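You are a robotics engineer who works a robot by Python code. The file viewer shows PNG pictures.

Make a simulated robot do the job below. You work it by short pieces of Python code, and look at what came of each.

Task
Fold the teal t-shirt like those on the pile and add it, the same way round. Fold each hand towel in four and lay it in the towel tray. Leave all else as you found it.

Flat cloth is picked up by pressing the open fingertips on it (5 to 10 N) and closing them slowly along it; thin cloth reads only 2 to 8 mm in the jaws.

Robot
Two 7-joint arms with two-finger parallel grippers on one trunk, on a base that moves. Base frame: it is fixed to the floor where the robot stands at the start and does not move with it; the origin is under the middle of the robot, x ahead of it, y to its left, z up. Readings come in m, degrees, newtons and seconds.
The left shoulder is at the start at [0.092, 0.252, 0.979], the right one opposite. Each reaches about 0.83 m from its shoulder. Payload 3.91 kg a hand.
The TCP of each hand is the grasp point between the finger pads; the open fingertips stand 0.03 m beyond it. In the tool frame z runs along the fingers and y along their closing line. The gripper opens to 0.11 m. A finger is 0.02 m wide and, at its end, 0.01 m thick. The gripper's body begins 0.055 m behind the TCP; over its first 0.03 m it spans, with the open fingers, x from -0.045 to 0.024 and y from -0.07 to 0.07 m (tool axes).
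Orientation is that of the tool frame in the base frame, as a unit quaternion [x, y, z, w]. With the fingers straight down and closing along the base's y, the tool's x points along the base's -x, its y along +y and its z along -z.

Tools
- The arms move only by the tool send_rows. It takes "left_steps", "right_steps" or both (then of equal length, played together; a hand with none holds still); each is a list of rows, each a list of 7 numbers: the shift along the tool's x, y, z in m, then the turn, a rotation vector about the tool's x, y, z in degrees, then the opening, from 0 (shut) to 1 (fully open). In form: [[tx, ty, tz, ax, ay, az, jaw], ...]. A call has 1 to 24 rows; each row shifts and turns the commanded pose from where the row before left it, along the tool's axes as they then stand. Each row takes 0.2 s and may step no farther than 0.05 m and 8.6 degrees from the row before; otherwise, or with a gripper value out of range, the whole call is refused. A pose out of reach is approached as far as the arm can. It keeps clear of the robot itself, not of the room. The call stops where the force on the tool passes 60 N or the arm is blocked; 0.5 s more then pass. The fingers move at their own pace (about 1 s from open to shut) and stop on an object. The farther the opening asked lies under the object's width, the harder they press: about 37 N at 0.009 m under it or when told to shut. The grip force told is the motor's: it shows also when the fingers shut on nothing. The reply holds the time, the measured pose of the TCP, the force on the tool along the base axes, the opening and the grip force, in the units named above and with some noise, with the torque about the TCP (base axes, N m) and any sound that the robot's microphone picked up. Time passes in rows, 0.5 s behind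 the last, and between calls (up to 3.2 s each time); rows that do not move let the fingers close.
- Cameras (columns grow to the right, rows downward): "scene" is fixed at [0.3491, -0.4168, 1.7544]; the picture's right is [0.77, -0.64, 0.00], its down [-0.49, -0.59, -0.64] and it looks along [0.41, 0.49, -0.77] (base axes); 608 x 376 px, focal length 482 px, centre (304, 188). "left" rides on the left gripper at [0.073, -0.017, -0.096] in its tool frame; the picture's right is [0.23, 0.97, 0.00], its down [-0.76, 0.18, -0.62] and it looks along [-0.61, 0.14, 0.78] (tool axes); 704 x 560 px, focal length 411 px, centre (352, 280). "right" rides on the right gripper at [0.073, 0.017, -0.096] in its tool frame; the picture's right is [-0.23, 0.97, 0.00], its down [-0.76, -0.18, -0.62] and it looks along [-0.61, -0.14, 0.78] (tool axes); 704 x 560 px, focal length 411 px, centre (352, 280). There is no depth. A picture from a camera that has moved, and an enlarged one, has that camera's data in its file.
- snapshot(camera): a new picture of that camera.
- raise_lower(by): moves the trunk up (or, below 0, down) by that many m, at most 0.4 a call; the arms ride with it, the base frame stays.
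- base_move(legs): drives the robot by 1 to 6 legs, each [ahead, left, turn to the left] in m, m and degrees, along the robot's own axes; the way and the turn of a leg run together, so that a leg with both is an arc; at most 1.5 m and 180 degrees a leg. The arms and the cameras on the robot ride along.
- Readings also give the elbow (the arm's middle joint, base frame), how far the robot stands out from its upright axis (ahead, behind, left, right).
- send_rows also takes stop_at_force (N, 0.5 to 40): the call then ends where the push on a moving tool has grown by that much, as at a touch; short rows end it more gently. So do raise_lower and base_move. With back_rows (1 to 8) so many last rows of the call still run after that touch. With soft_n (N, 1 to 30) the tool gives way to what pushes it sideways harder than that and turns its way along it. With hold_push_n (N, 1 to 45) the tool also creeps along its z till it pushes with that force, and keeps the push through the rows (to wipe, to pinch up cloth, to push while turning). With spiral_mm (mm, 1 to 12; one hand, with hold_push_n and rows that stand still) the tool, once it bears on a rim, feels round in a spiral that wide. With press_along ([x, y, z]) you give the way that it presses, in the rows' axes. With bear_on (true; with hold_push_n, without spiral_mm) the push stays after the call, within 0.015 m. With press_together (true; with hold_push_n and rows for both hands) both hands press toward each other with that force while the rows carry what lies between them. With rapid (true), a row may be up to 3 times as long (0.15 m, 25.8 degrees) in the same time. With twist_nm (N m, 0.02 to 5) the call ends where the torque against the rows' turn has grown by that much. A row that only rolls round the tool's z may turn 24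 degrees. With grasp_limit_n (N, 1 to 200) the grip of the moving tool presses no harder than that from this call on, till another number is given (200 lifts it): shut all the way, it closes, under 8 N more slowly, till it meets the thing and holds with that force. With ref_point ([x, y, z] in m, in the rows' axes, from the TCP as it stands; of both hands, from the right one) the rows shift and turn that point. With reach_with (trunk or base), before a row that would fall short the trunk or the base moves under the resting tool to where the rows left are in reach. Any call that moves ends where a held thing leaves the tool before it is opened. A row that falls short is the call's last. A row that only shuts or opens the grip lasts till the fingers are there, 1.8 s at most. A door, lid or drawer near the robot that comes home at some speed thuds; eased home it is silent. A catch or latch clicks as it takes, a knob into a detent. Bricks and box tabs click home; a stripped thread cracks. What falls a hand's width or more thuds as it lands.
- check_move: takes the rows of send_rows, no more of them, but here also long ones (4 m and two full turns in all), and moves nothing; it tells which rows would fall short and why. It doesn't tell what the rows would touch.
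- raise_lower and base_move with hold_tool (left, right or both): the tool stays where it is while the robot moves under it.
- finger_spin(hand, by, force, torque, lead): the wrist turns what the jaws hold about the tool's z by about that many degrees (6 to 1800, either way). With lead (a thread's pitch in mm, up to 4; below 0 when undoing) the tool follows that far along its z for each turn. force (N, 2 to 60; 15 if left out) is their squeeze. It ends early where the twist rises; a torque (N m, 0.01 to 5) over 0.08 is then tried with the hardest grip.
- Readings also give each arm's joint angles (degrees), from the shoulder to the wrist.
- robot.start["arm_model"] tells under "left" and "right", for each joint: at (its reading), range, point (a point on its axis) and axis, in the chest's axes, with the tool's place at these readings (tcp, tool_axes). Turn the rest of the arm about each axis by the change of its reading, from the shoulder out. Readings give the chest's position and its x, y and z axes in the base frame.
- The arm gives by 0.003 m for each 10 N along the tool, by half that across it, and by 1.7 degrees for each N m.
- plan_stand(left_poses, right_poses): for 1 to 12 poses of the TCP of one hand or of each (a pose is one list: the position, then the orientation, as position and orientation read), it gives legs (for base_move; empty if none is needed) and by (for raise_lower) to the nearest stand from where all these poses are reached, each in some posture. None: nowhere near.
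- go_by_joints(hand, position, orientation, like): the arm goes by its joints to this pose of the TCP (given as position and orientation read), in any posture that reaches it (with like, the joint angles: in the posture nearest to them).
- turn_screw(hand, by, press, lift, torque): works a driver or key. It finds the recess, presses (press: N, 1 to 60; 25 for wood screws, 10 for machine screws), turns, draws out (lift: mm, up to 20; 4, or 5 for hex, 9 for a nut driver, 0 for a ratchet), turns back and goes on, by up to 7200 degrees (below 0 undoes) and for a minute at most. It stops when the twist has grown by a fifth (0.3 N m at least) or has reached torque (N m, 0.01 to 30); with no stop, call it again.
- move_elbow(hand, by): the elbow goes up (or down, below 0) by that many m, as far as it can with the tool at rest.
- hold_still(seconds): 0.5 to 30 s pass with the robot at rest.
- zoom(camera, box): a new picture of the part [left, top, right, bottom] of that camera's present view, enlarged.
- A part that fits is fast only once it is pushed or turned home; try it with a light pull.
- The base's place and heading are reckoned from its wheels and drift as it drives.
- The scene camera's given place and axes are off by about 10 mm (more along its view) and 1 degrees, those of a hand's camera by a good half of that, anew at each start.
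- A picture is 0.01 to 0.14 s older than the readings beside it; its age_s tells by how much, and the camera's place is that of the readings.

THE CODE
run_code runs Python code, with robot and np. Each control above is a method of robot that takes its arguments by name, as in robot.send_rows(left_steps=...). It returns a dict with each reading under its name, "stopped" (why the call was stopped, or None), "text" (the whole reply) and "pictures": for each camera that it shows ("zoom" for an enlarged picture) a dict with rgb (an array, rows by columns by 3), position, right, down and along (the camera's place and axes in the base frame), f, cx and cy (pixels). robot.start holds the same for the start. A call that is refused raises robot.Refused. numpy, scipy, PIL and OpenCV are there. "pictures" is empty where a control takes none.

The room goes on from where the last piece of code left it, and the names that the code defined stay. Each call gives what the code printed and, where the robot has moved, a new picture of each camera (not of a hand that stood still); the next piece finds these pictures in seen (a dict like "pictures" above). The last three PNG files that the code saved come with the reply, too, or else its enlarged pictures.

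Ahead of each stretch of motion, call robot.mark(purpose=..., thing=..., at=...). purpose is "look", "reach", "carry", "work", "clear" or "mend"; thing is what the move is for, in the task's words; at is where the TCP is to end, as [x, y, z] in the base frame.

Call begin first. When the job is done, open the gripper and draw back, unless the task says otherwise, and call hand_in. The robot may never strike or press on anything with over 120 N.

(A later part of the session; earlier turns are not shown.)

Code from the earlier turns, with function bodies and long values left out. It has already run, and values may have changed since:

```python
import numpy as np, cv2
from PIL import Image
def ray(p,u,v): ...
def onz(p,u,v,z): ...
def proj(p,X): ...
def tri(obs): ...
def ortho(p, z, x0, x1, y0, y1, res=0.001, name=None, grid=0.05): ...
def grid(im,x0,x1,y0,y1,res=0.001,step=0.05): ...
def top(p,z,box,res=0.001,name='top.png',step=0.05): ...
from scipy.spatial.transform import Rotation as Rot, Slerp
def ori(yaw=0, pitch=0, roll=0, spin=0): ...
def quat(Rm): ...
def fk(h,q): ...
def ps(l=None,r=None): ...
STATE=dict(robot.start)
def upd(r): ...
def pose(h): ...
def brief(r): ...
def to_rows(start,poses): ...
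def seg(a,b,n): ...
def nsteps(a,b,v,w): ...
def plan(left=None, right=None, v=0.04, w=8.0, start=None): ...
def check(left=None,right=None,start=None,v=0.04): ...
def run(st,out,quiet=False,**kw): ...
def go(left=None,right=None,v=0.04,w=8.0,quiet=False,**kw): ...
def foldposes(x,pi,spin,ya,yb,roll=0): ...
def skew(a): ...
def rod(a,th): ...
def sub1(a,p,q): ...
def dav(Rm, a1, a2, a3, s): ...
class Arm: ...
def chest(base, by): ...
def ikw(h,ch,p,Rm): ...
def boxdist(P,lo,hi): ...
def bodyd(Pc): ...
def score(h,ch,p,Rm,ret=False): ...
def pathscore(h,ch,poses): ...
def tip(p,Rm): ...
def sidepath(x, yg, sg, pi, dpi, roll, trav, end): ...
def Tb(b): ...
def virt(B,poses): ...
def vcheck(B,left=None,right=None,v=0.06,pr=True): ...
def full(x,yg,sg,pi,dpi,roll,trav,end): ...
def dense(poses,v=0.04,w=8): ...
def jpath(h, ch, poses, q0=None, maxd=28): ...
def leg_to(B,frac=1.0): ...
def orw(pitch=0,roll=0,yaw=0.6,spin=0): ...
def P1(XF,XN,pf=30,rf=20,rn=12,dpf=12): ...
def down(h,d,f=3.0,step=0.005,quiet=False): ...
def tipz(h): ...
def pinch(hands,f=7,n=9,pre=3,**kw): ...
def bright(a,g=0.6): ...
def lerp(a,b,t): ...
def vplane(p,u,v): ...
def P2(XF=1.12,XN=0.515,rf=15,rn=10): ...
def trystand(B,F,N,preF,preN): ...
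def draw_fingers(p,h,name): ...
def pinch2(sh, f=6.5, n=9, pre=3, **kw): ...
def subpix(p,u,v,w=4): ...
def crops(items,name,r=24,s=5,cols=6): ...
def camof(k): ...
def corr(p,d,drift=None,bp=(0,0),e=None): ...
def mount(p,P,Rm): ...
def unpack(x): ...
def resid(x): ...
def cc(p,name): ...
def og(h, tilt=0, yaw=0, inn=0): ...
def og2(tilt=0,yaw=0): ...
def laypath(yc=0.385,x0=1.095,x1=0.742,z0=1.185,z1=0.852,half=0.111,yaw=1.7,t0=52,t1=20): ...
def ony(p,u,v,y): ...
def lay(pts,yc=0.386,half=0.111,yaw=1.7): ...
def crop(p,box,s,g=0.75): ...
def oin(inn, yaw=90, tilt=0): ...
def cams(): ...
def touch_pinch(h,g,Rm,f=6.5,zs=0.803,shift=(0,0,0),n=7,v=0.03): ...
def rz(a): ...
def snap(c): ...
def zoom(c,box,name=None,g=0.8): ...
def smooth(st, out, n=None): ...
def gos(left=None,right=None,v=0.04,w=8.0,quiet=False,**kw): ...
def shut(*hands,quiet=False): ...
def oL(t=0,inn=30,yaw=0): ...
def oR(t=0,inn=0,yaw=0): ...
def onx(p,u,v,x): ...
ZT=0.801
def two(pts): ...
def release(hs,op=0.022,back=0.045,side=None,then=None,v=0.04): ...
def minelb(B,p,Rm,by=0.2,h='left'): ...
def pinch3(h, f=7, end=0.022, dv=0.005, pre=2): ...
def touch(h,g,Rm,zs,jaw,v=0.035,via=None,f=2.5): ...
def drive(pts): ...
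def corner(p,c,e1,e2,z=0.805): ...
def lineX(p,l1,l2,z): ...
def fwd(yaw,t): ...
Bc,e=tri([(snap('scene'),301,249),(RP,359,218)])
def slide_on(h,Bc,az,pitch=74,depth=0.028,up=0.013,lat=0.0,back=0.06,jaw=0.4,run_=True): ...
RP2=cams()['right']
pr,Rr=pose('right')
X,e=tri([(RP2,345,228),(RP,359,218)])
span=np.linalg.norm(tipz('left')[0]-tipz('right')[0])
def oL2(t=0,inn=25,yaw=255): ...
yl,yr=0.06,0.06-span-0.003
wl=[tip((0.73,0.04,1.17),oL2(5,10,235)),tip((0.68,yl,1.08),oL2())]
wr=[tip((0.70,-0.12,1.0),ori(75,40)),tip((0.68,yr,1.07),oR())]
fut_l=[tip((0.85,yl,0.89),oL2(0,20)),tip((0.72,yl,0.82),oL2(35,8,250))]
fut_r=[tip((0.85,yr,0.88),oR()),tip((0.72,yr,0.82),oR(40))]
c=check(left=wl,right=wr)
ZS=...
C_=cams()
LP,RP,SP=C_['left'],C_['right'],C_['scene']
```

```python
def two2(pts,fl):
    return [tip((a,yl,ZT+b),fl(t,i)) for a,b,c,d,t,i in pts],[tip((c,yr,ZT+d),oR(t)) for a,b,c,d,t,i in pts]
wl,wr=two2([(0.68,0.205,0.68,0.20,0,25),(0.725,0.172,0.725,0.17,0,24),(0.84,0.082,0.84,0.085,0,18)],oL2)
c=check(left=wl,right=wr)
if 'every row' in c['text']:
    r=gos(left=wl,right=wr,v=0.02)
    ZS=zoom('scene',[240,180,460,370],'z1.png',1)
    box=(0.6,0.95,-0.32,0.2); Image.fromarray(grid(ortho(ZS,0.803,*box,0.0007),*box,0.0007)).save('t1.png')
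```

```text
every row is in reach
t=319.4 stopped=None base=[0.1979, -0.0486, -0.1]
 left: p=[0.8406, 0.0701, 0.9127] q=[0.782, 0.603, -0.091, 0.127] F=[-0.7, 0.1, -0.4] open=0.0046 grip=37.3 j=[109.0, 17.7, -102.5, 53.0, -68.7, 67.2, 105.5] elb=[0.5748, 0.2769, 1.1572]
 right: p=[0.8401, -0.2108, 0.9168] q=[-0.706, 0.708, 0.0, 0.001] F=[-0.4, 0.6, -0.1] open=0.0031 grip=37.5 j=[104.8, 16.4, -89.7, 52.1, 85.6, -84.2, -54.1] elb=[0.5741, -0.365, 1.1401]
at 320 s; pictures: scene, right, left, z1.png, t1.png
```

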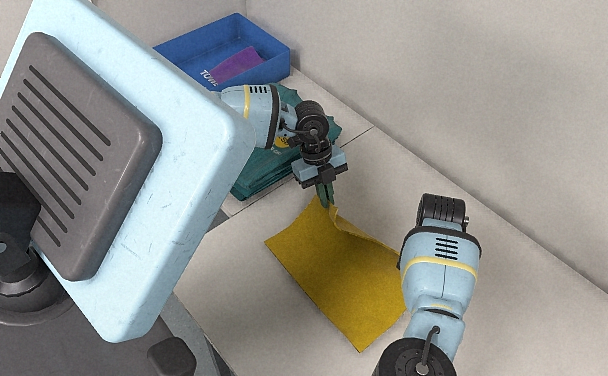

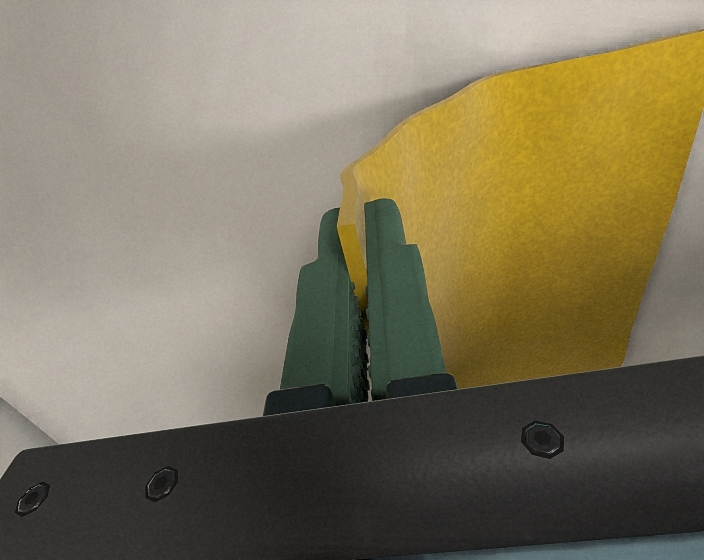

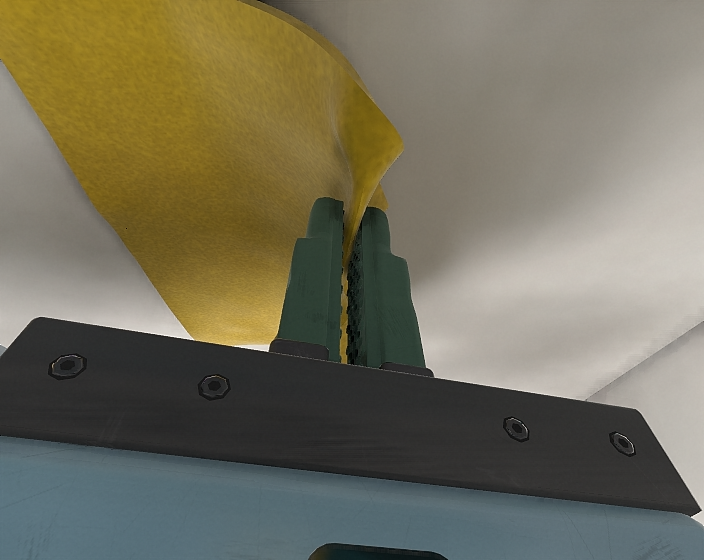

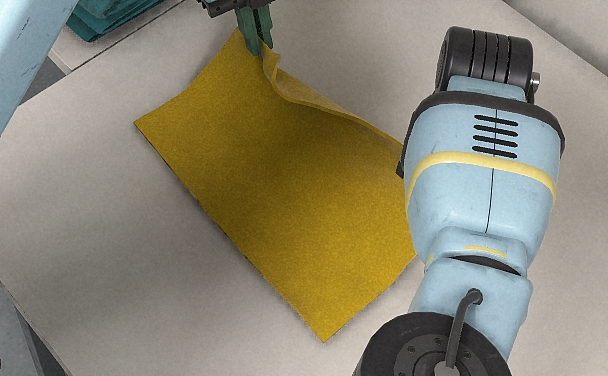

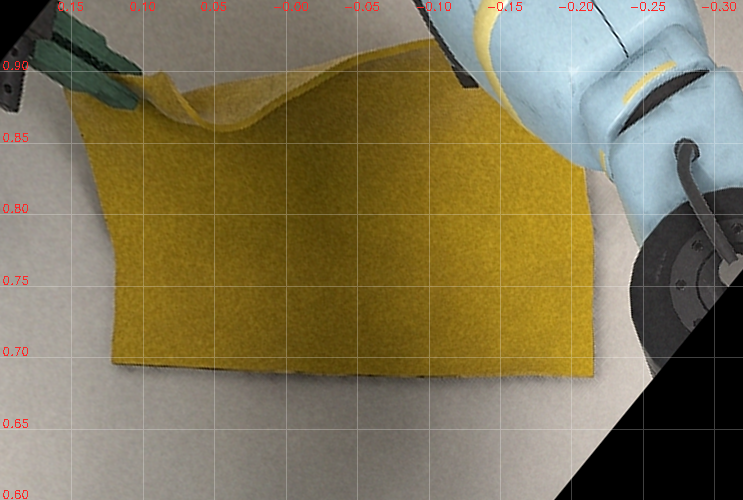

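```python
C_=cams(); LP,RP,SP=C_['left'],C_['right'],C_['scene']
print('R cam: free edge',onz(RP,703,110,0.803),onz(RP,622,366,0.803),'side',onz(RP,703,30,0.803),onz(RP,560,62,0.803))
print('L cam: free edge',onz(LP,0,62,0.803),onz(LP,192,338,0.803),'side',onz(LP,243,1,0.803))
```

```text
R cam: free edge [ 0.6784 -0.1883  0.803 ] [0.6849 0.0037 0.803 ] side [ 0.6878 -0.2244  0.803 ] [ 0.7462 -0.2257  0.803 ]
L cam: free edge [0.6903 0.0834 0.803 ] [ 0.6794 -0.1936  0.803 ] side [0.8024 0.104  0.803 ]
at 320 s; pictures: none, as the robot has not moved
```

```python
yl,yr=0.067,-0.204
fl=lambda t,i: oL2(t,i,250)
wl,wr=two2([(0.805,0.07,0.79,0.078,14,16),(0.765,0.045,0.742,0.05,28,12),(0.737,0.018,0.706,0.017,38,8)],fl)
c=check(left=wl,right=wr)
if 'every row' in c['text']:
    robot.mark(purpose='work',thing='yellow hand towel',at=[float(x) for x in wr[-1][0]])
    r=gos(left=wl,right=wr,v=0.018)
    ZS=zoom('scene',[240,190,440,360],'z1.png',1)
    box=(0.62,0.88,-0.3,0.18); Image.fromarray(grid(ortho(ZS,0.807,*box,0.0007),*box,0.0007)).save('t1.png')
```

```text
every row is in reach
t=324.1 stopped=None base=[0.1979, -0.0486, -0.1]
 left: p=[0.7182, 0.0713, 0.8433] q=[0.787, 0.523, 0.225, 0.239] F=[-0.5, -0.4, -0.3] open=0.0046 grip=37.0 j=[95.8, 36.3, -104.6, 110.5, -151.7, 61.8, 162.6] elb=[0.522, 0.3782, 1.0939]
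 right: p=[0.688, -0.2039, 0.8419] q=[-0.668, 0.67, -0.229, 0.23] F=[-0.3, 1.1, 0.4] open=0.0031 grip=36.6 j=[93.9, 39.7, -104.5, 117.1, 25.2, -73.0, 4.5] elb=[0.508, -0.49, 1.089]
at 324 s; pictures: scene, right, left, z1.png, t1.png
```

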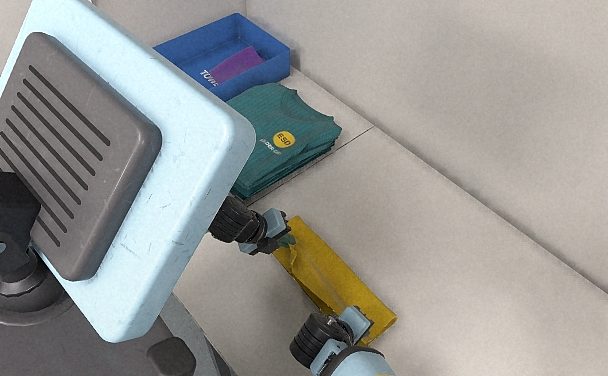

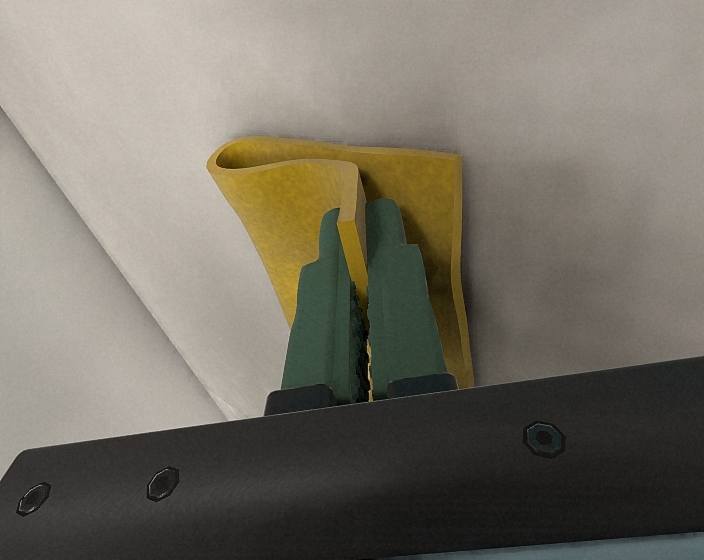

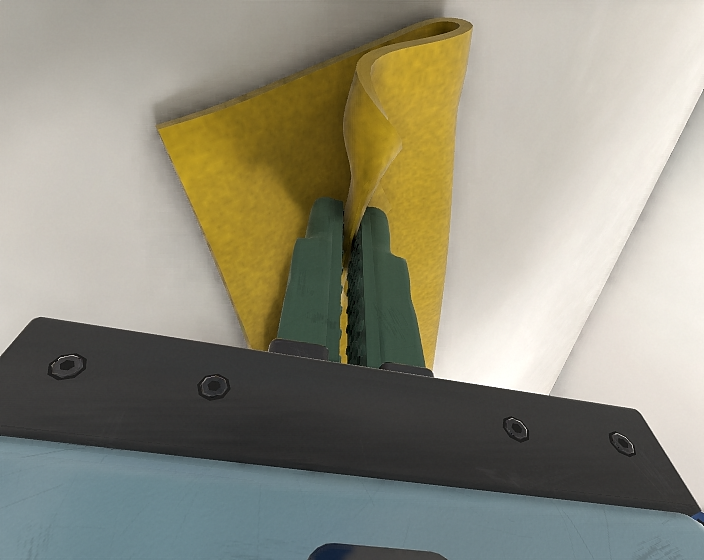

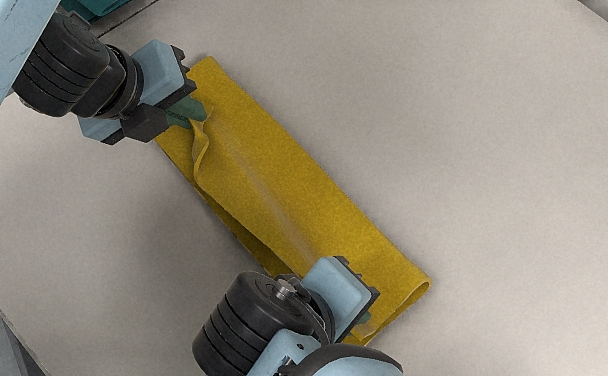

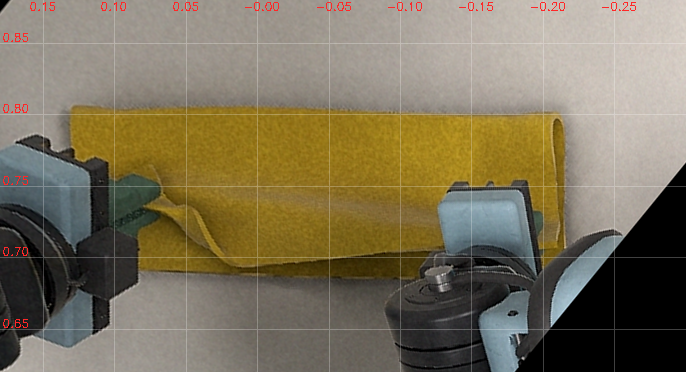

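```python
C_=cams(); LP,RP,SP=C_['left'],C_['right'],C_['scene']
print('R: fold',onz(RP,207,166,0.81),'free',onz(RP,462,154,0.803)); print('L: fold',onz(LP,472,24,0.81),'free',onz(LP,157,125,0.803))
robot.mark(purpose='clear',thing='yellow hand towel',at=[0.62,-0.33,1.0])
r=release(['left','right'],side={'left':(0,0.012,0.008),'right':(0,-0.012,0.005)},then={'left':[tip((0.72,0.02,0.95),ori(180,0))+(0.55,)],'right':[((0.62,-0.36,1.03),ori(45,0),0.35)]})
ZS=zoom('scene',[240,190,440,370],'z1.png',1)
box=(0.62,0.88,-0.3,0.18); Image.fromarray(np.hstack([grid(ortho(p,0.808,*box,0.0008),*box,0.0008) for p in (snap('left'),ZS)])).save('t1.png')
```

```text
R: fold [ 0.8068 -0.2161  0.81  ] free [ 0.6759 -0.2272  0.803 ]
L: fold [0.8124 0.1133 0.81  ] free [0.6929 0.1185 0.803 ]
every row is in reach
t=328.1 stopped=None base=[0.1979, -0.0486, -0.1]
 left: p=[0.7199, 0.0194, 0.98] q=[1.0, -0.004, -0.001, 0.0] F=[-0.6, 0.1, -0.3] open=0.0607 grip=0.0 j=[117.1, 19.8, -98.8, 87.3, -84.8, 83.1, 66.5] elb=[0.5731, 0.2889, 1.2041]
 right: p=[0.6191, -0.3598, 1.0304] q=[-0.384, 0.924, -0.001, 0.001] F=[-0.1, 0.5, -0.1] open=0.0381 grip=0.0 j=[112.2, 65.2, -82.8, 119.3, 93.4, -96.3, 9.1] elb=[0.4158, -0.589, 1.185]
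at 328 s; pictures: scene, right, left, z1.png, t1.png
```

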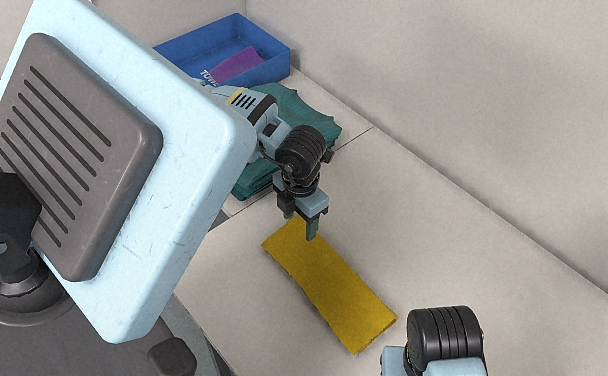

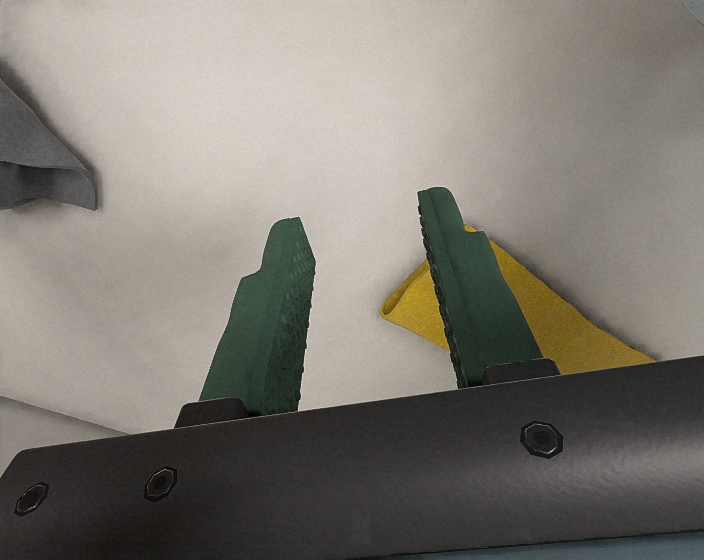

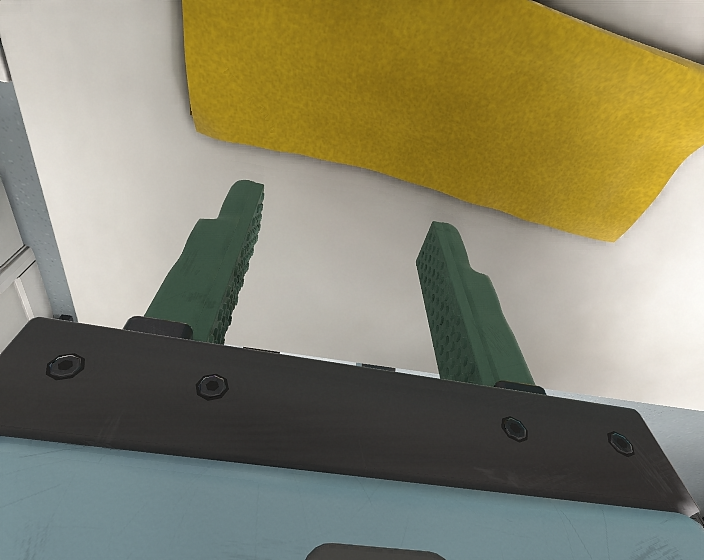

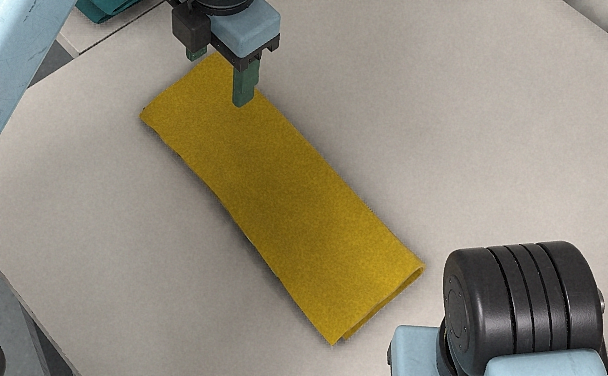

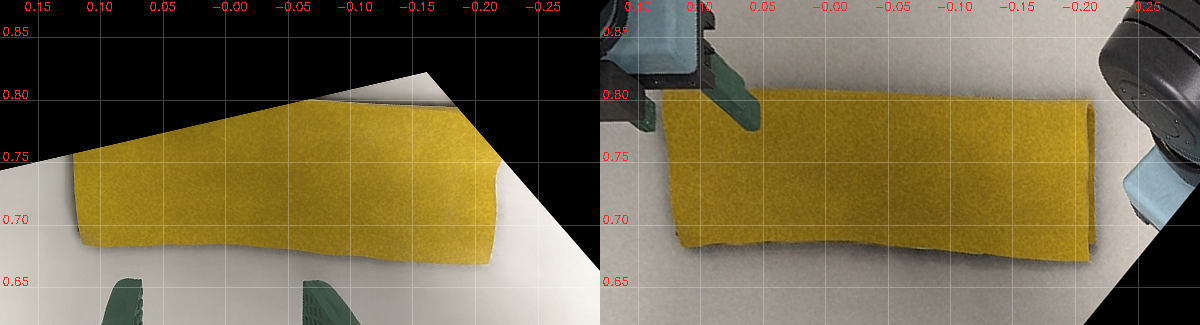

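```python
robot.mark(purpose='reach',thing='yellow hand towel',at=[0.733,-0.049,0.835])
touch('left',(0.733,-0.049),ori(182.3),0.808,0.068/0.11)
r=pinch3('left',f=7.5,end=0.028,dv=0.006)
```

```text
touch (array([ 0.7337, -0.0486,  0.8082]), np.float64(0.8081996401590497)) True
t=335.3 stopped=None base=[0.1979, -0.0486, -0.1]
 left: p=[0.7349, -0.0485, 0.8363] q=[1.0, 0.024, 0.002, 0.001] F=[-0.4, 0.5, 7.7] open=0.0084 grip=25.0 j=[102.5, 4.6, -103.9, 66.6, -93.3, 72.7, 66.5] elb=[0.5791, 0.2011, 1.1181]
 right: p=[0.6182, -0.3591, 1.0308] q=[-0.384, 0.923, -0.002, 0.001] F=[-0.3, 0.4, 0.2] open=0.0381 grip=0.0 j=[112.2, 65.0, -82.8, 119.3, 93.3, -96.4, 9.2] elb=[0.416, -0.589, 1.185]
at 335 s; pictures: scene, left
```

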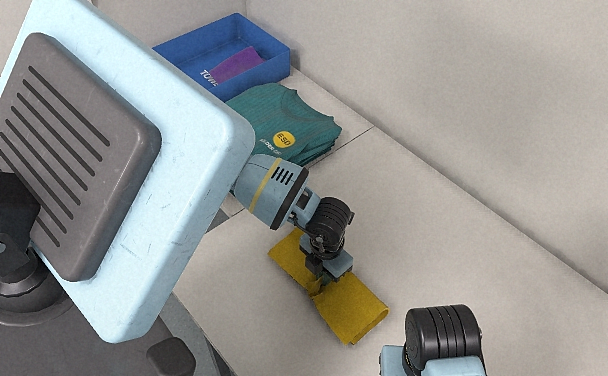

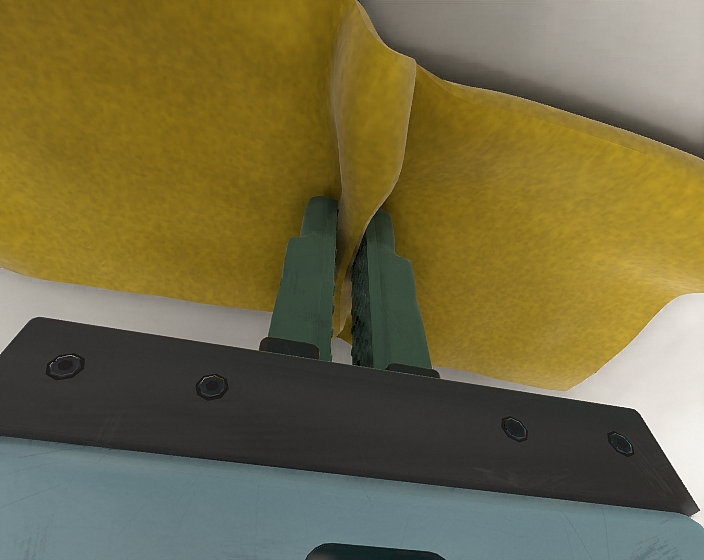

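```python
pl,Rl=pose('left')
B5=(0.272,0.376,0)
carry=tip((1.08,0.672,1.085),og2(50,1.7)); vc=virt(B5,[carry])[0]
wl=[(pl+[0,0,0.10],Rl),(pl+[0.04,0.04,0.2],fwd(160,8)),vc]
c=check(left=wl,v=0.05)
if 'every row' in c['text']:
    robot.mark(purpose='carry',thing='yellow hand towel',at=[0.96,0.685,0.875])
    r=gos(left=wl,v=0.035)
    print(STATE['left_elbow'][1]-STATE['robot x, y, heading'][1])
    if STATE['left_elbow'][1]-STATE['robot x, y, heading'][1]<0.405:
        r=drive([(0.205,0.30,0),B5]); print(r['stands out'])
        ZS=zoom('scene',[180,0,310,100],'z1.png',0.9)
```

```text
every row is in reach
t=341.3 stopped=None base=[0.1979, -0.0486, -0.1]
 left: p=[0.9844, 0.2449, 1.0989] q=[0.65, -0.633, 0.293, -0.302] F=[-0.5, -0.1, -0.8] open=0.0077 grip=23.7 j=[121.8, 30.4, -102.2, 57.0, -108.5, 45.9, -50.3] elb=[0.549, 0.3469, 1.224]
 right: p=[0.6191, -0.3592, 1.0304] q=[-0.384, 0.923, -0.002, 0.001] F=[0.0, 0.2, 0.2] open=0.0381 grip=0.1 j=[112.3, 65.1, -82.8, 119.4, 93.4, -96.4, 9.2] elb=[0.417, -0.5889, 1.1841]
0.39549999999999996
t=346.5 stopped=None base=[0.2738, 0.3747, -0.4]
 left: p=[1.061, 0.6673, 1.1] q=[0.647, -0.636, 0.295, -0.301] F=[-0.6, 0.3, -0.8] open=0.0077 grip=23.7 j=[121.8, 30.5, -102.0, 56.9, -108.0, 45.9, -51.0] elb=[0.627, 0.7719, 1.2239]
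 right: p=[0.6928, 0.0646, 1.0302] q=[-0.382, 0.924, -0.002, 0.001] F=[-0.2, 0.4, 0.0] open=0.0381 grip=0.0 j=[112.3, 65.1, -82.8, 119.4, 93.4, -96.4, 9.2] elb=[0.4889, -0.1642, 1.184]
[0.82, 0.28, 0.46, 0.61]
at 347 s; pictures: scene, right, left, z1.png
```

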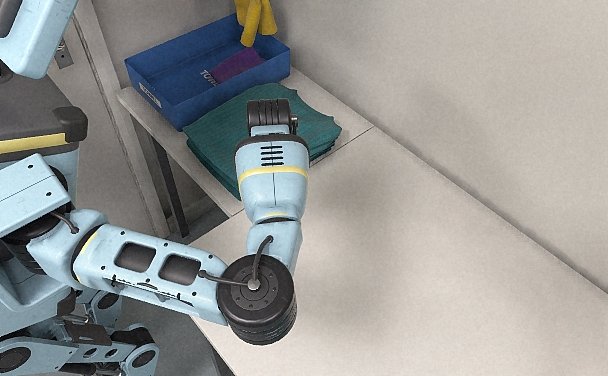

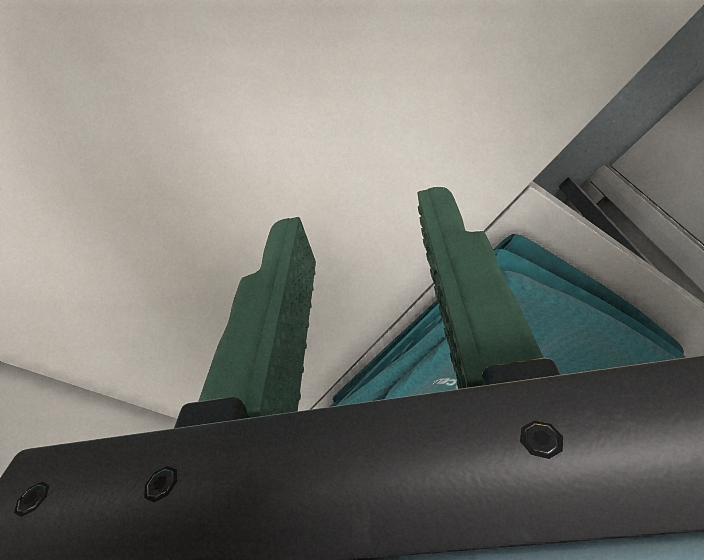

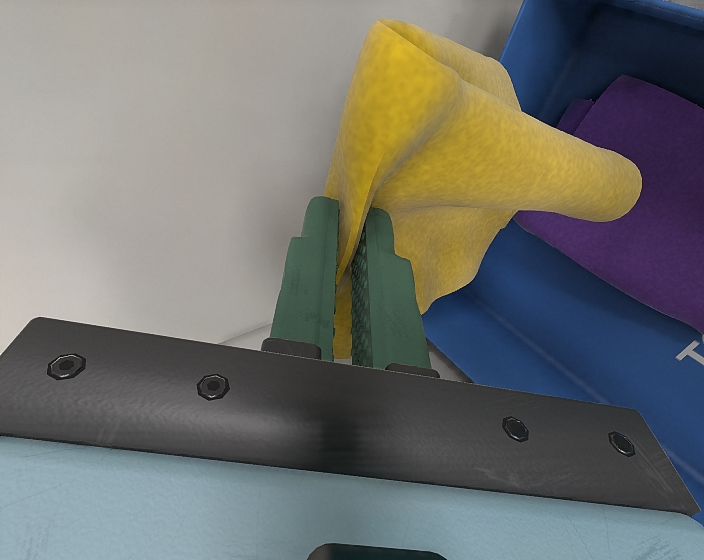

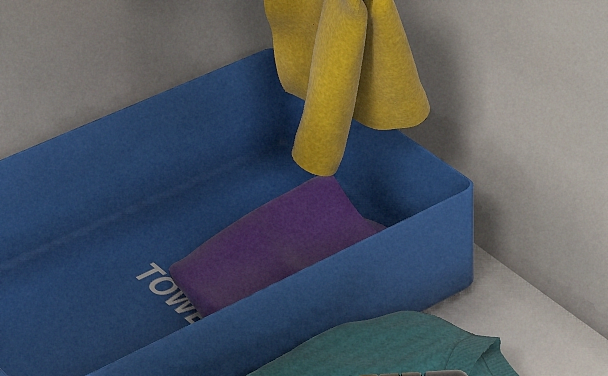

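```python
C_=cams(); LP,RP,SP=C_['left'],C_['right'],C_['scene']
print('near right',tri([(LP,636,185),(ZS,314,170)])); print('far right',tri([(LP,500,62),(ZS,428,115)])); print('left',tri([(LP,470,282),(ZS,285,92)]))
print(tipz('left')); print('side table corner',onz(RP,532,182,0.8))
print('purple corner',tri([(LP,515,212),(ZS,330,177)]))
ZL=zoom('left',[300,0,704,340],'z1.png',1)
```

```text
near right (array([1.0362, 0.6485, 0.9239]), [array([2. , 3.7]), array([ 2.7, -0.2])])
far right (array([1.1245, 0.6169, 0.9541]), [array([-0.3, -0.3]), array([-0.2,  0.2])])
left (array([1.09  , 0.7642, 0.9173]), [array([2. , 4.9]), array([4.8, 0. ])])
(array([1.0839, 0.6677, 1.0806]), np.float64(1.0806383633563865))
side table corner [0.6832 0.2281 0.8   ]
purple corner (array([1.1084, 0.7283, 0.8474]), [array([4.6, 7. ]), array([ 8. , -1.7])])
at 349 s; pictures: z1.png
```

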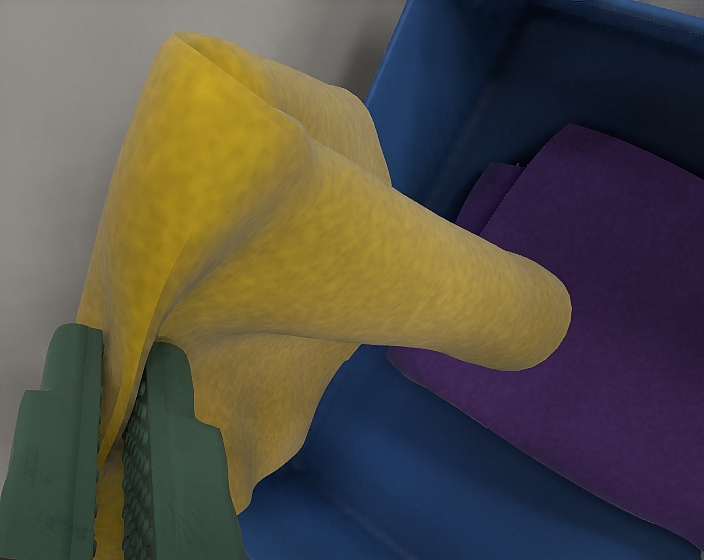

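```python
def nearpath(z0=0.0,y=0.69,xs=1.005):
    return [tip((xs,y+0.006,1.03),og2(56,1.7)),tip((xs,y+0.006,0.968+z0),og2(56,1.7)),tip((0.915,y+0.003,0.935+z0),og2(35,1.7)),tip((0.86,y+0.002,0.885+z0),og2(20,1.7)),tip((0.793,y,0.829+z0),og2(4,1.7))]
for B in ((0.168,0.27,0),(0.19,0.28,0),(0.2,0.28,0),(0.2,0.25,0),(0.21,0.27,0)):
    vcheck(B,left=nearpath()); print([minelb(B,*p) and float(minelb(B,*p)[1]) for p in nearpath()])
```

```text
(0.168, 0.27, 0) 11 every row is in reach
[None, None, 0.72, 0.73, 0.72]
(0.19, 0.28, 0) 11 every row is in reach
[0.72, 0.71, 0.75, 0.76, 0.75]
(0.2, 0.28, 0) 11 every row is in reach
[0.73, 0.73, 0.76, 0.76, 0.76]
(0.2, 0.25, 0) 11 every row is in reach
[0.71, 0.7, 0.74, 0.74, 0.74]
(0.21, 0.27, 0) 11 every row is in reach
[0.74, 0.73, 0.76, 0.76, 0.76]
at 349 s; pictures: scene
```

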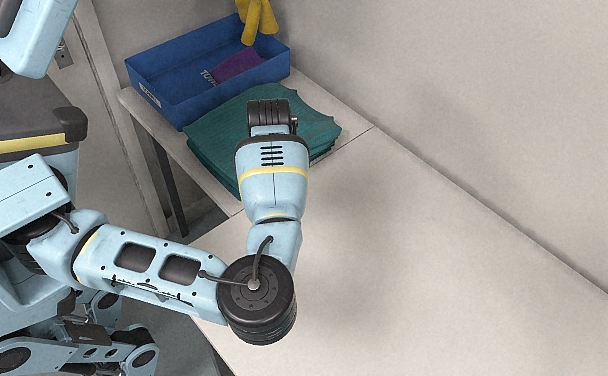

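```python
B6=(0.205,0.275,0)
robot.mark(purpose='carry',thing='yellow hand towel',at=[0.79,0.69,0.86])
r=drive([B6])
y=0.693
wl=[tip((1.0,y+0.006,1.075),og2(54,1.7)),tip((1.005,y+0.006,0.985),og2(54,1.7)),tip((0.915,y+0.003,0.94),og2(35,1.7)),tip((0.87,y+0.002,0.905),og2(24,1.7))]
c=check(left=wl)
if 'every row' in c['text']:
    r=gos(left=wl,v=0.022); print(r['stands out'])
    ZS=zoom('scene',[140,10,300,120],'z1.png',0.9)
```

```text
t=351.1 stopped=None base=[0.2071, 0.2778, -0.1]
 left: p=[0.9928, 0.571, 1.0992] q=[0.649, -0.633, 0.294, -0.301] F=[-0.5, 0.1, -0.7] open=0.0077 grip=23.6 j=[121.8, 30.5, -102.0, 56.9, -108.0, 45.9, -51.0] elb=[0.5571, 0.6731, 1.224]
 right: p=[0.628, -0.0335, 1.03] q=[-0.384, 0.923, -0.002, 0.001] F=[0.0, 0.3, 0.3] open=0.0381 grip=0.0 j=[112.3, 65.1, -82.8, 119.3, 93.4, -96.4, 9.2] elb=[0.425, -0.264, 1.1841]
every row is in reach
t=357.8 stopped=None base=[0.207, 0.2777, -0.1]
 left: p=[0.8572, 0.6943, 0.9328] q=[0.701, -0.682, 0.144, -0.151] F=[-0.2, 0.5, -0.4] open=0.0077 grip=22.6 j=[113.0, 51.3, -105.0, 72.9, -96.5, 54.7, -62.6] elb=[0.4898, 0.7709, 1.176]
 right: p=[0.6277, -0.0338, 1.03] q=[-0.384, 0.923, -0.002, 0.001] F=[-0.2, 0.5, 0.3] open=0.0381 grip=0.1 j=[112.3, 65.1, -82.8, 119.4, 93.4, -96.4, 9.2] elb=[0.425, -0.264, 1.1841]
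[0.68, 0.28, 0.56, 0.61]
at 358 s; pictures: scene, right, left, z1.png
```

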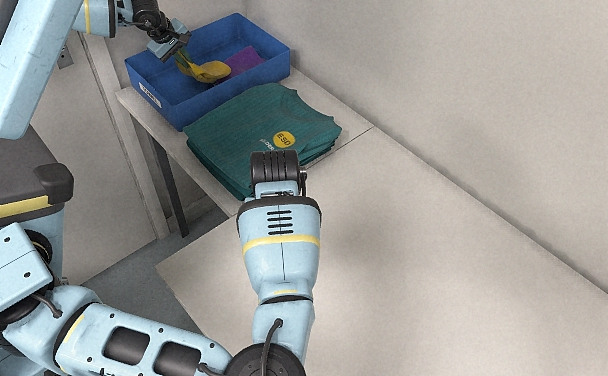

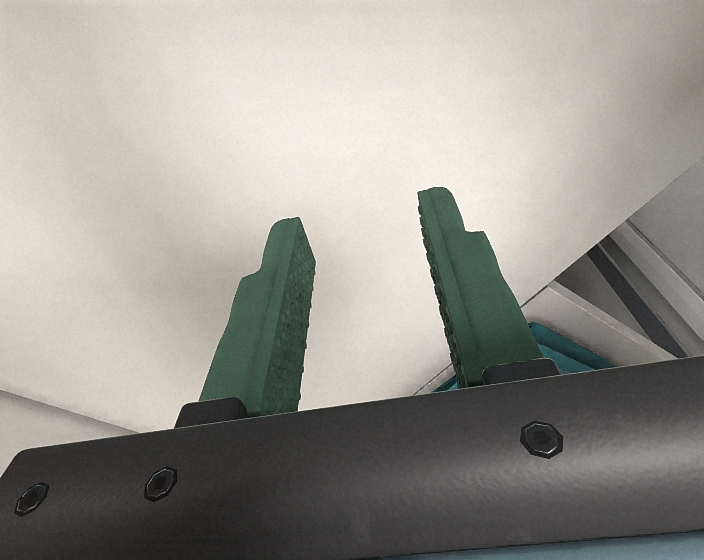

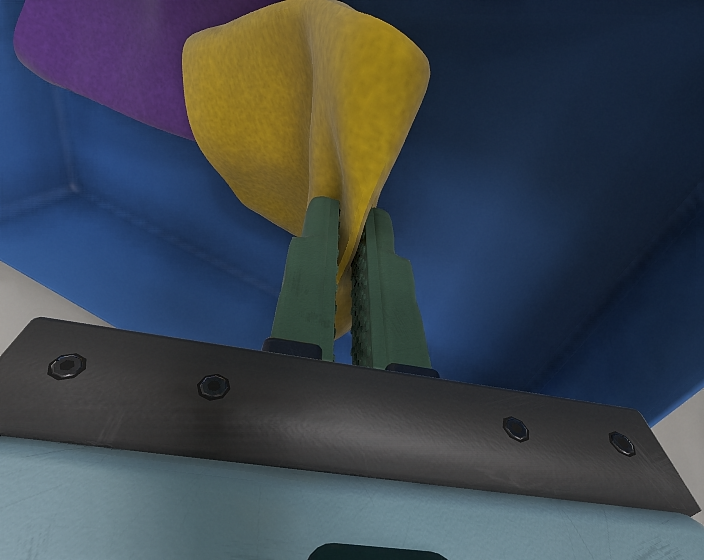

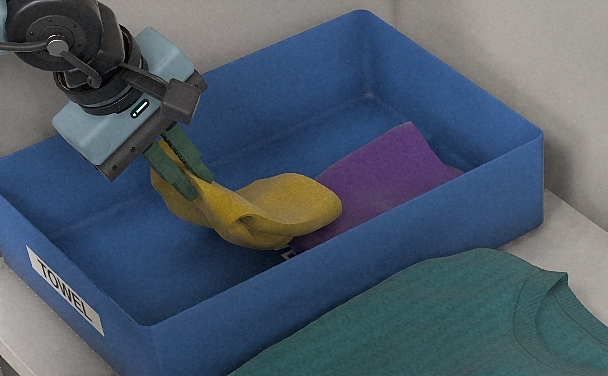

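```python
_=zoom('scene',[165,45,245,95],'z1.png',0.9); _=zoom('left',[150,0,480,270],'z2.png',1)
```

```text
at 358 s; pictures: z1.png, z2.png
```

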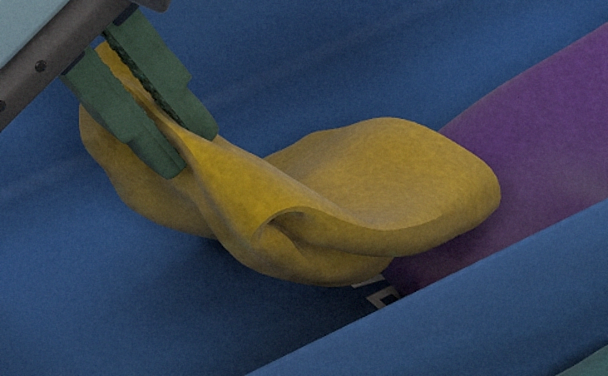

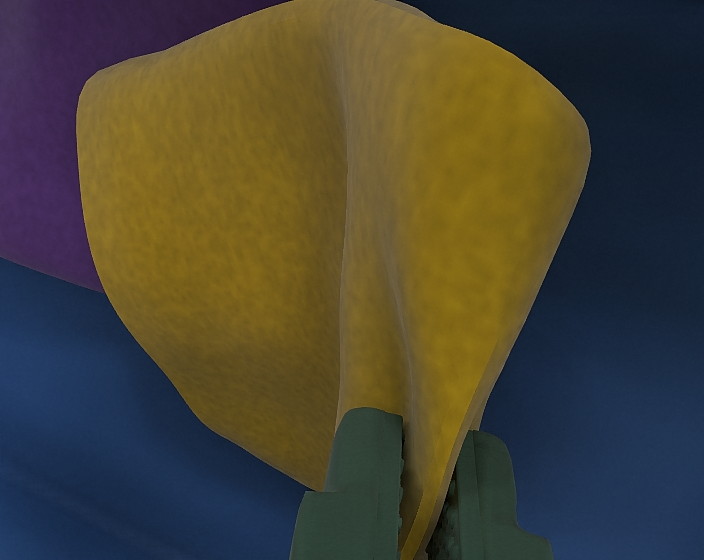

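```python
def ogr(t,roll,yaw=1.7): return Rot.from_euler('x',roll,degrees=True).as_matrix()@og2(t,yaw)
wl=[tip((0.84,0.73,0.875),ogr(15,9)),tip((0.812,0.745,0.85),ogr(9,12)),tip((0.793,0.748,0.832),ogr(4,12))]
Bn=STATE['robot x, y, heading']; print([minelb(Bn,*p) for p in wl])
c=check(left=wl)
if 'every row' in c['text']:
    r=gos(left=wl,v=0.015); print(r['stands out'])
    _=zoom('scene',[150,45,250,115],'z1.png',0.9)
```

```text
[(np.float64(0.46), np.float64(0.77), np.float64(1.12)), (np.float64(0.47), np.float64(0.77), np.float64(1.1)), (np.float64(0.47), np.float64(0.77), np.float64(1.11))]
every row is in reach
t=361.0 stopped=None base=[0.207, 0.2777, -0.1]
 left: p=[0.791, 0.7416, 0.8611] q=[0.71, -0.696, -0.048, -0.1] F=[-0.4, 0.1, -0.2] open=0.0075 grip=22.5 j=[110.6, 49.1, -112.8, 68.7, -95.7, 67.7, -65.3] elb=[0.497, 0.763, 1.1612]
 right: p=[0.6277, -0.034, 1.0299] q=[-0.384, 0.923, -0.002, 0.001] F=[-0.3, 0.4, 0.2] open=0.0381 grip=0.0 j=[112.3, 65.1, -82.7, 119.4, 93.4, -96.5, 9.2] elb=[0.425, -0.264, 1.1841]
[0.64, 0.28, 0.56, 0.61]
at 361 s; pictures: scene, left, z1.png
```

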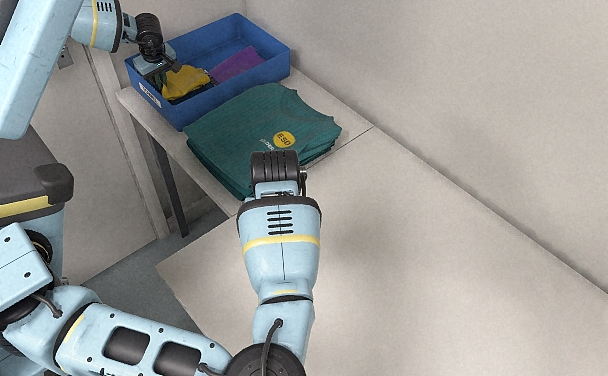

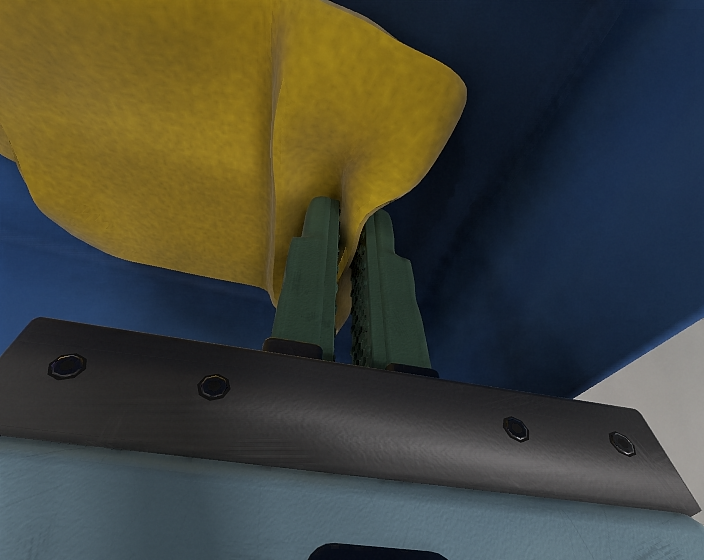

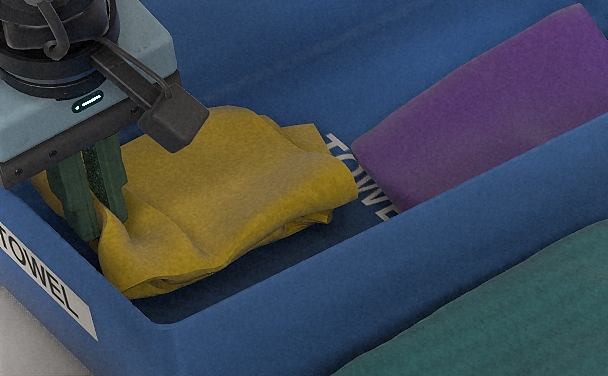

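```python
pl,Rl=pose('left')
robot.mark(purpose='clear',thing='yellow hand towel',at=[0.84,0.66,1.02])
p1=pl+[0.003,0,0.003]
wl=[(p1,Rl,0.28)]*3+[(p1+[0,-0.004,0.03],Rl,0.3),(p1+[0.015,-0.025,0.085],ogr(4,6),0.36),tip((0.84,0.66,0.98),og2(0,1.7))+(0.45,)]
print([minelb(Bn,*p[:2]) for p in wl[3:]])
c=check(left=wl)
if 'every row' in c['text']:
    r=go(left=wl,v=[0.02]*3+[0.012,0.025,0.03]); print(r['stands out'])
    _=zoom('scene',[150,45,250,115],'z1.png',0.9)
    LP=snap('left'); box=(0.70,1.17,0.55,0.9); Image.fromarray(grid(bright(ortho(LP,0.825,*box,0.0007),0.8),*box,0.0007)).save('t1.png')
```

```text
[(np.float64(0.47), np.float64(0.77), np.float64(1.11)), (np.float64(0.47), np.float64(0.76), np.float64(1.15)), (np.float64(0.48), np.float64(0.72), np.float64(1.19))]
every row is in reach
t=364.0 stopped=None base=[0.207, 0.2777, -0.1]
 left: p=[0.8393, 0.6614, 1.0105] q=[0.718, -0.696, 0.0, 0.003] F=[-0.7, 0.9, -0.3] open=0.0491 grip=0.1 j=[119.8, 38.5, -102.4, 54.5, -80.5, 87.4, -73.0] elb=[0.536, 0.7131, 1.2101]
 right: p=[0.6275, -0.0335, 1.0301] q=[-0.384, 0.923, -0.002, 0.001] F=[-0.1, 0.4, 0.2] open=0.0381 grip=0.1 j=[112.3, 65.1, -82.7, 119.4, 93.4, -96.5, 9.2] elb=[0.425, -0.264, 1.1841]
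[0.69, 0.28, 0.5, 0.61]
at 364 s; pictures: scene, left, z1.png, t1.png
```

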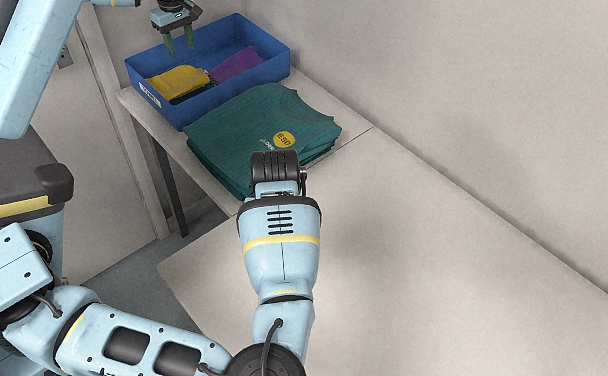

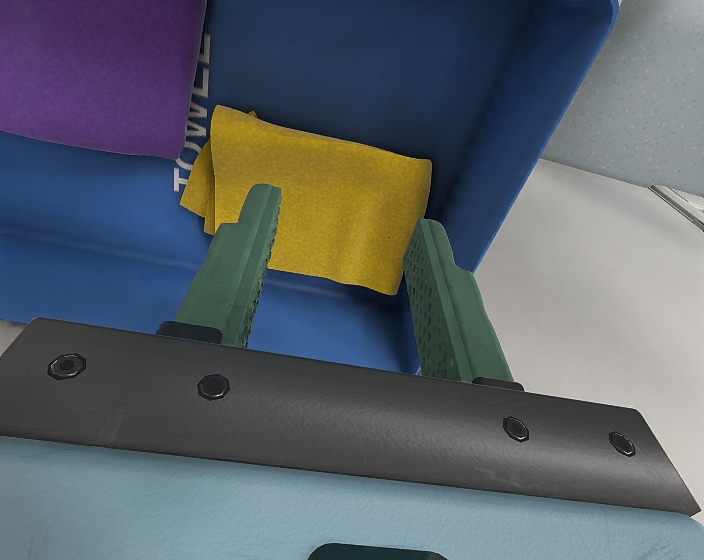

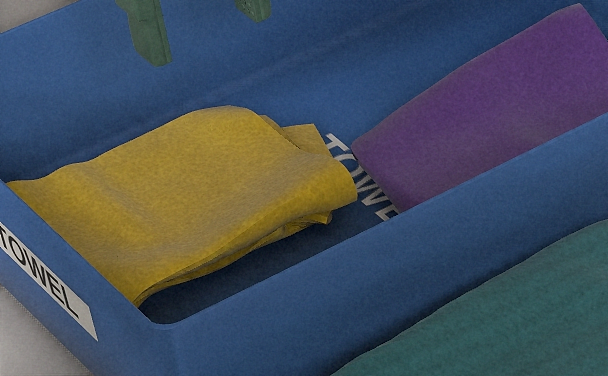

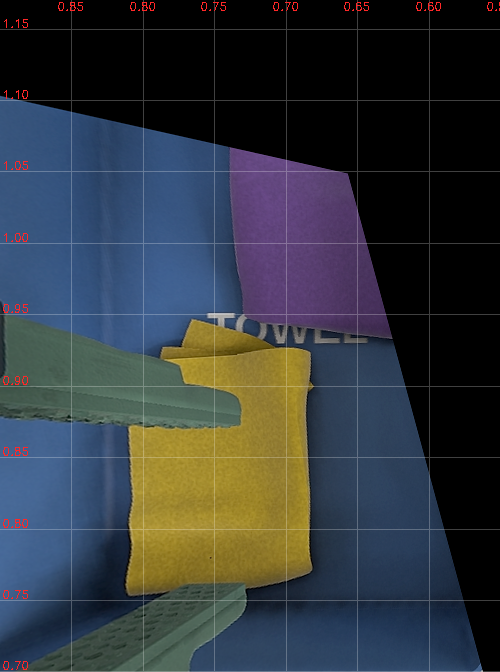

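```python
ZL=zoom('left',[160,85,330,260],'z1.png',0.8); ZS=zoom('scene',[165,55,225,105],'z2.png',0.8); ZL2=zoom('left',[170,90,450,310],'z3.png',0.8)
```

```text
at 364 s; pictures: z1.png, z2.png, z3.png
```

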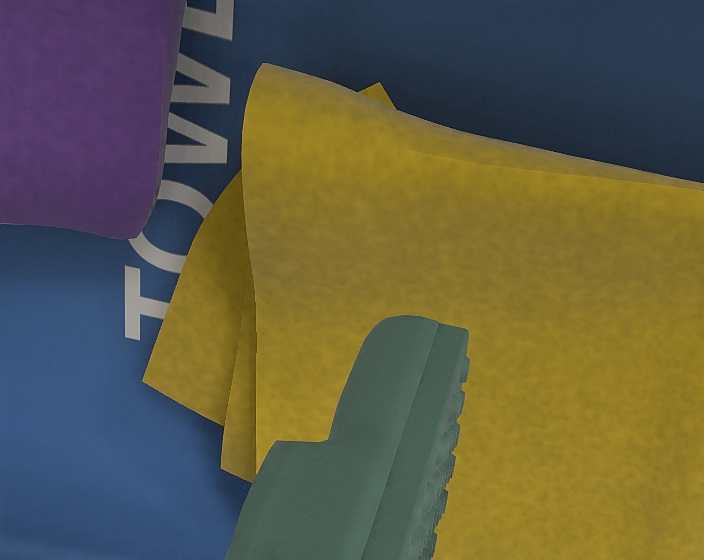

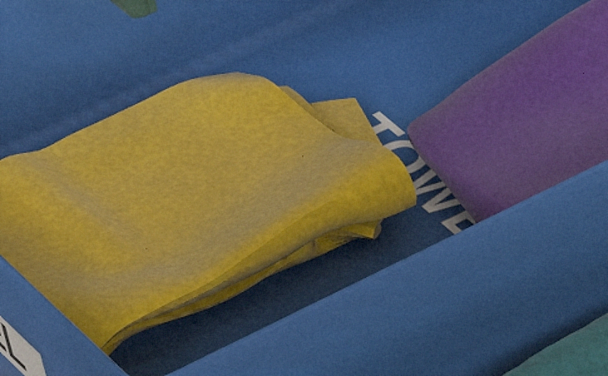

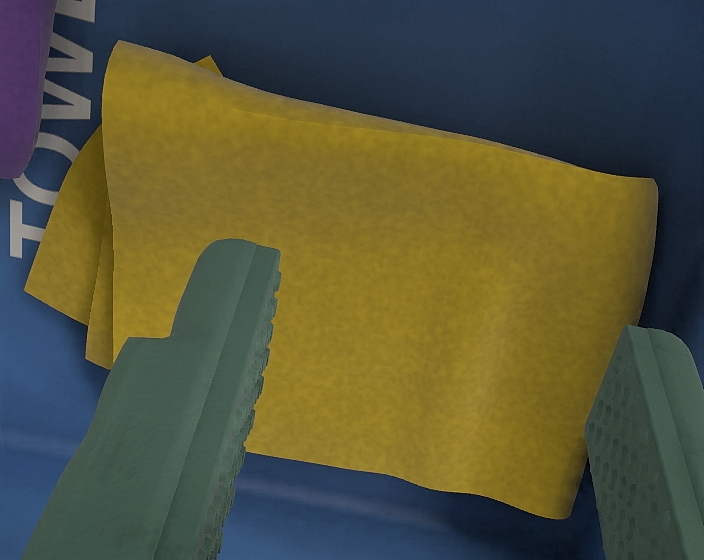

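```python
print('top right corner',tri([(ZL,264,64),(ZS,415,203)]))
print('lower corner',tri([(ZL,143,381),(ZS,357,97)]))
print('2nd layer corner',tri([(ZL,221,467),(ZS,287,86)]))
print('right tip',tri([(ZL,380,82),(ZS,374,238)]))
B5=(0.272,0.376,0)
for t in (-8,-4,0):
    p=tip((0.895,0.73,0.82),ogr(t,0)); print(t,minelb(B5,*p)); vcheck(B5,left=[tip((0.895,0.73,0.93),ogr(0,3)),p,tip((0.86,0.72,1.0),ogr(-10,5)),tip((0.88,0.70,1.16),ogr(5,5))])
```

```text
top right corner (array([0.9169, 0.6863, 0.8241]), [array([31.5, 21.9]), array([17.4, -3.7])])
lower corner (array([0.9442, 0.7775, 0.8114]), [array([27.2, 17.3]), array([17.7, -2.3])])
2nd layer corner (array([0.9239, 0.7998, 0.8119]), [array([24.1, 20.7]), array([19.3,  0.9])])
right tip (array([0.8952, 0.6866, 0.8155]), [array([24.5, 20.5]), array([15.8, -1.7])])
-8 None
(0.272, 0.376, 0) 11 every row is in reach
-4 (np.float64(0.58), np.float64(0.78), np.float64(1.1))
(0.272, 0.376, 0) 11 every row is in reach
0 (np.float64(0.56), np.float64(0.8), np.float64(1.11))
(0.272, 0.376, 0) 11 every row is in reach
at 364 s; pictures: scene
```

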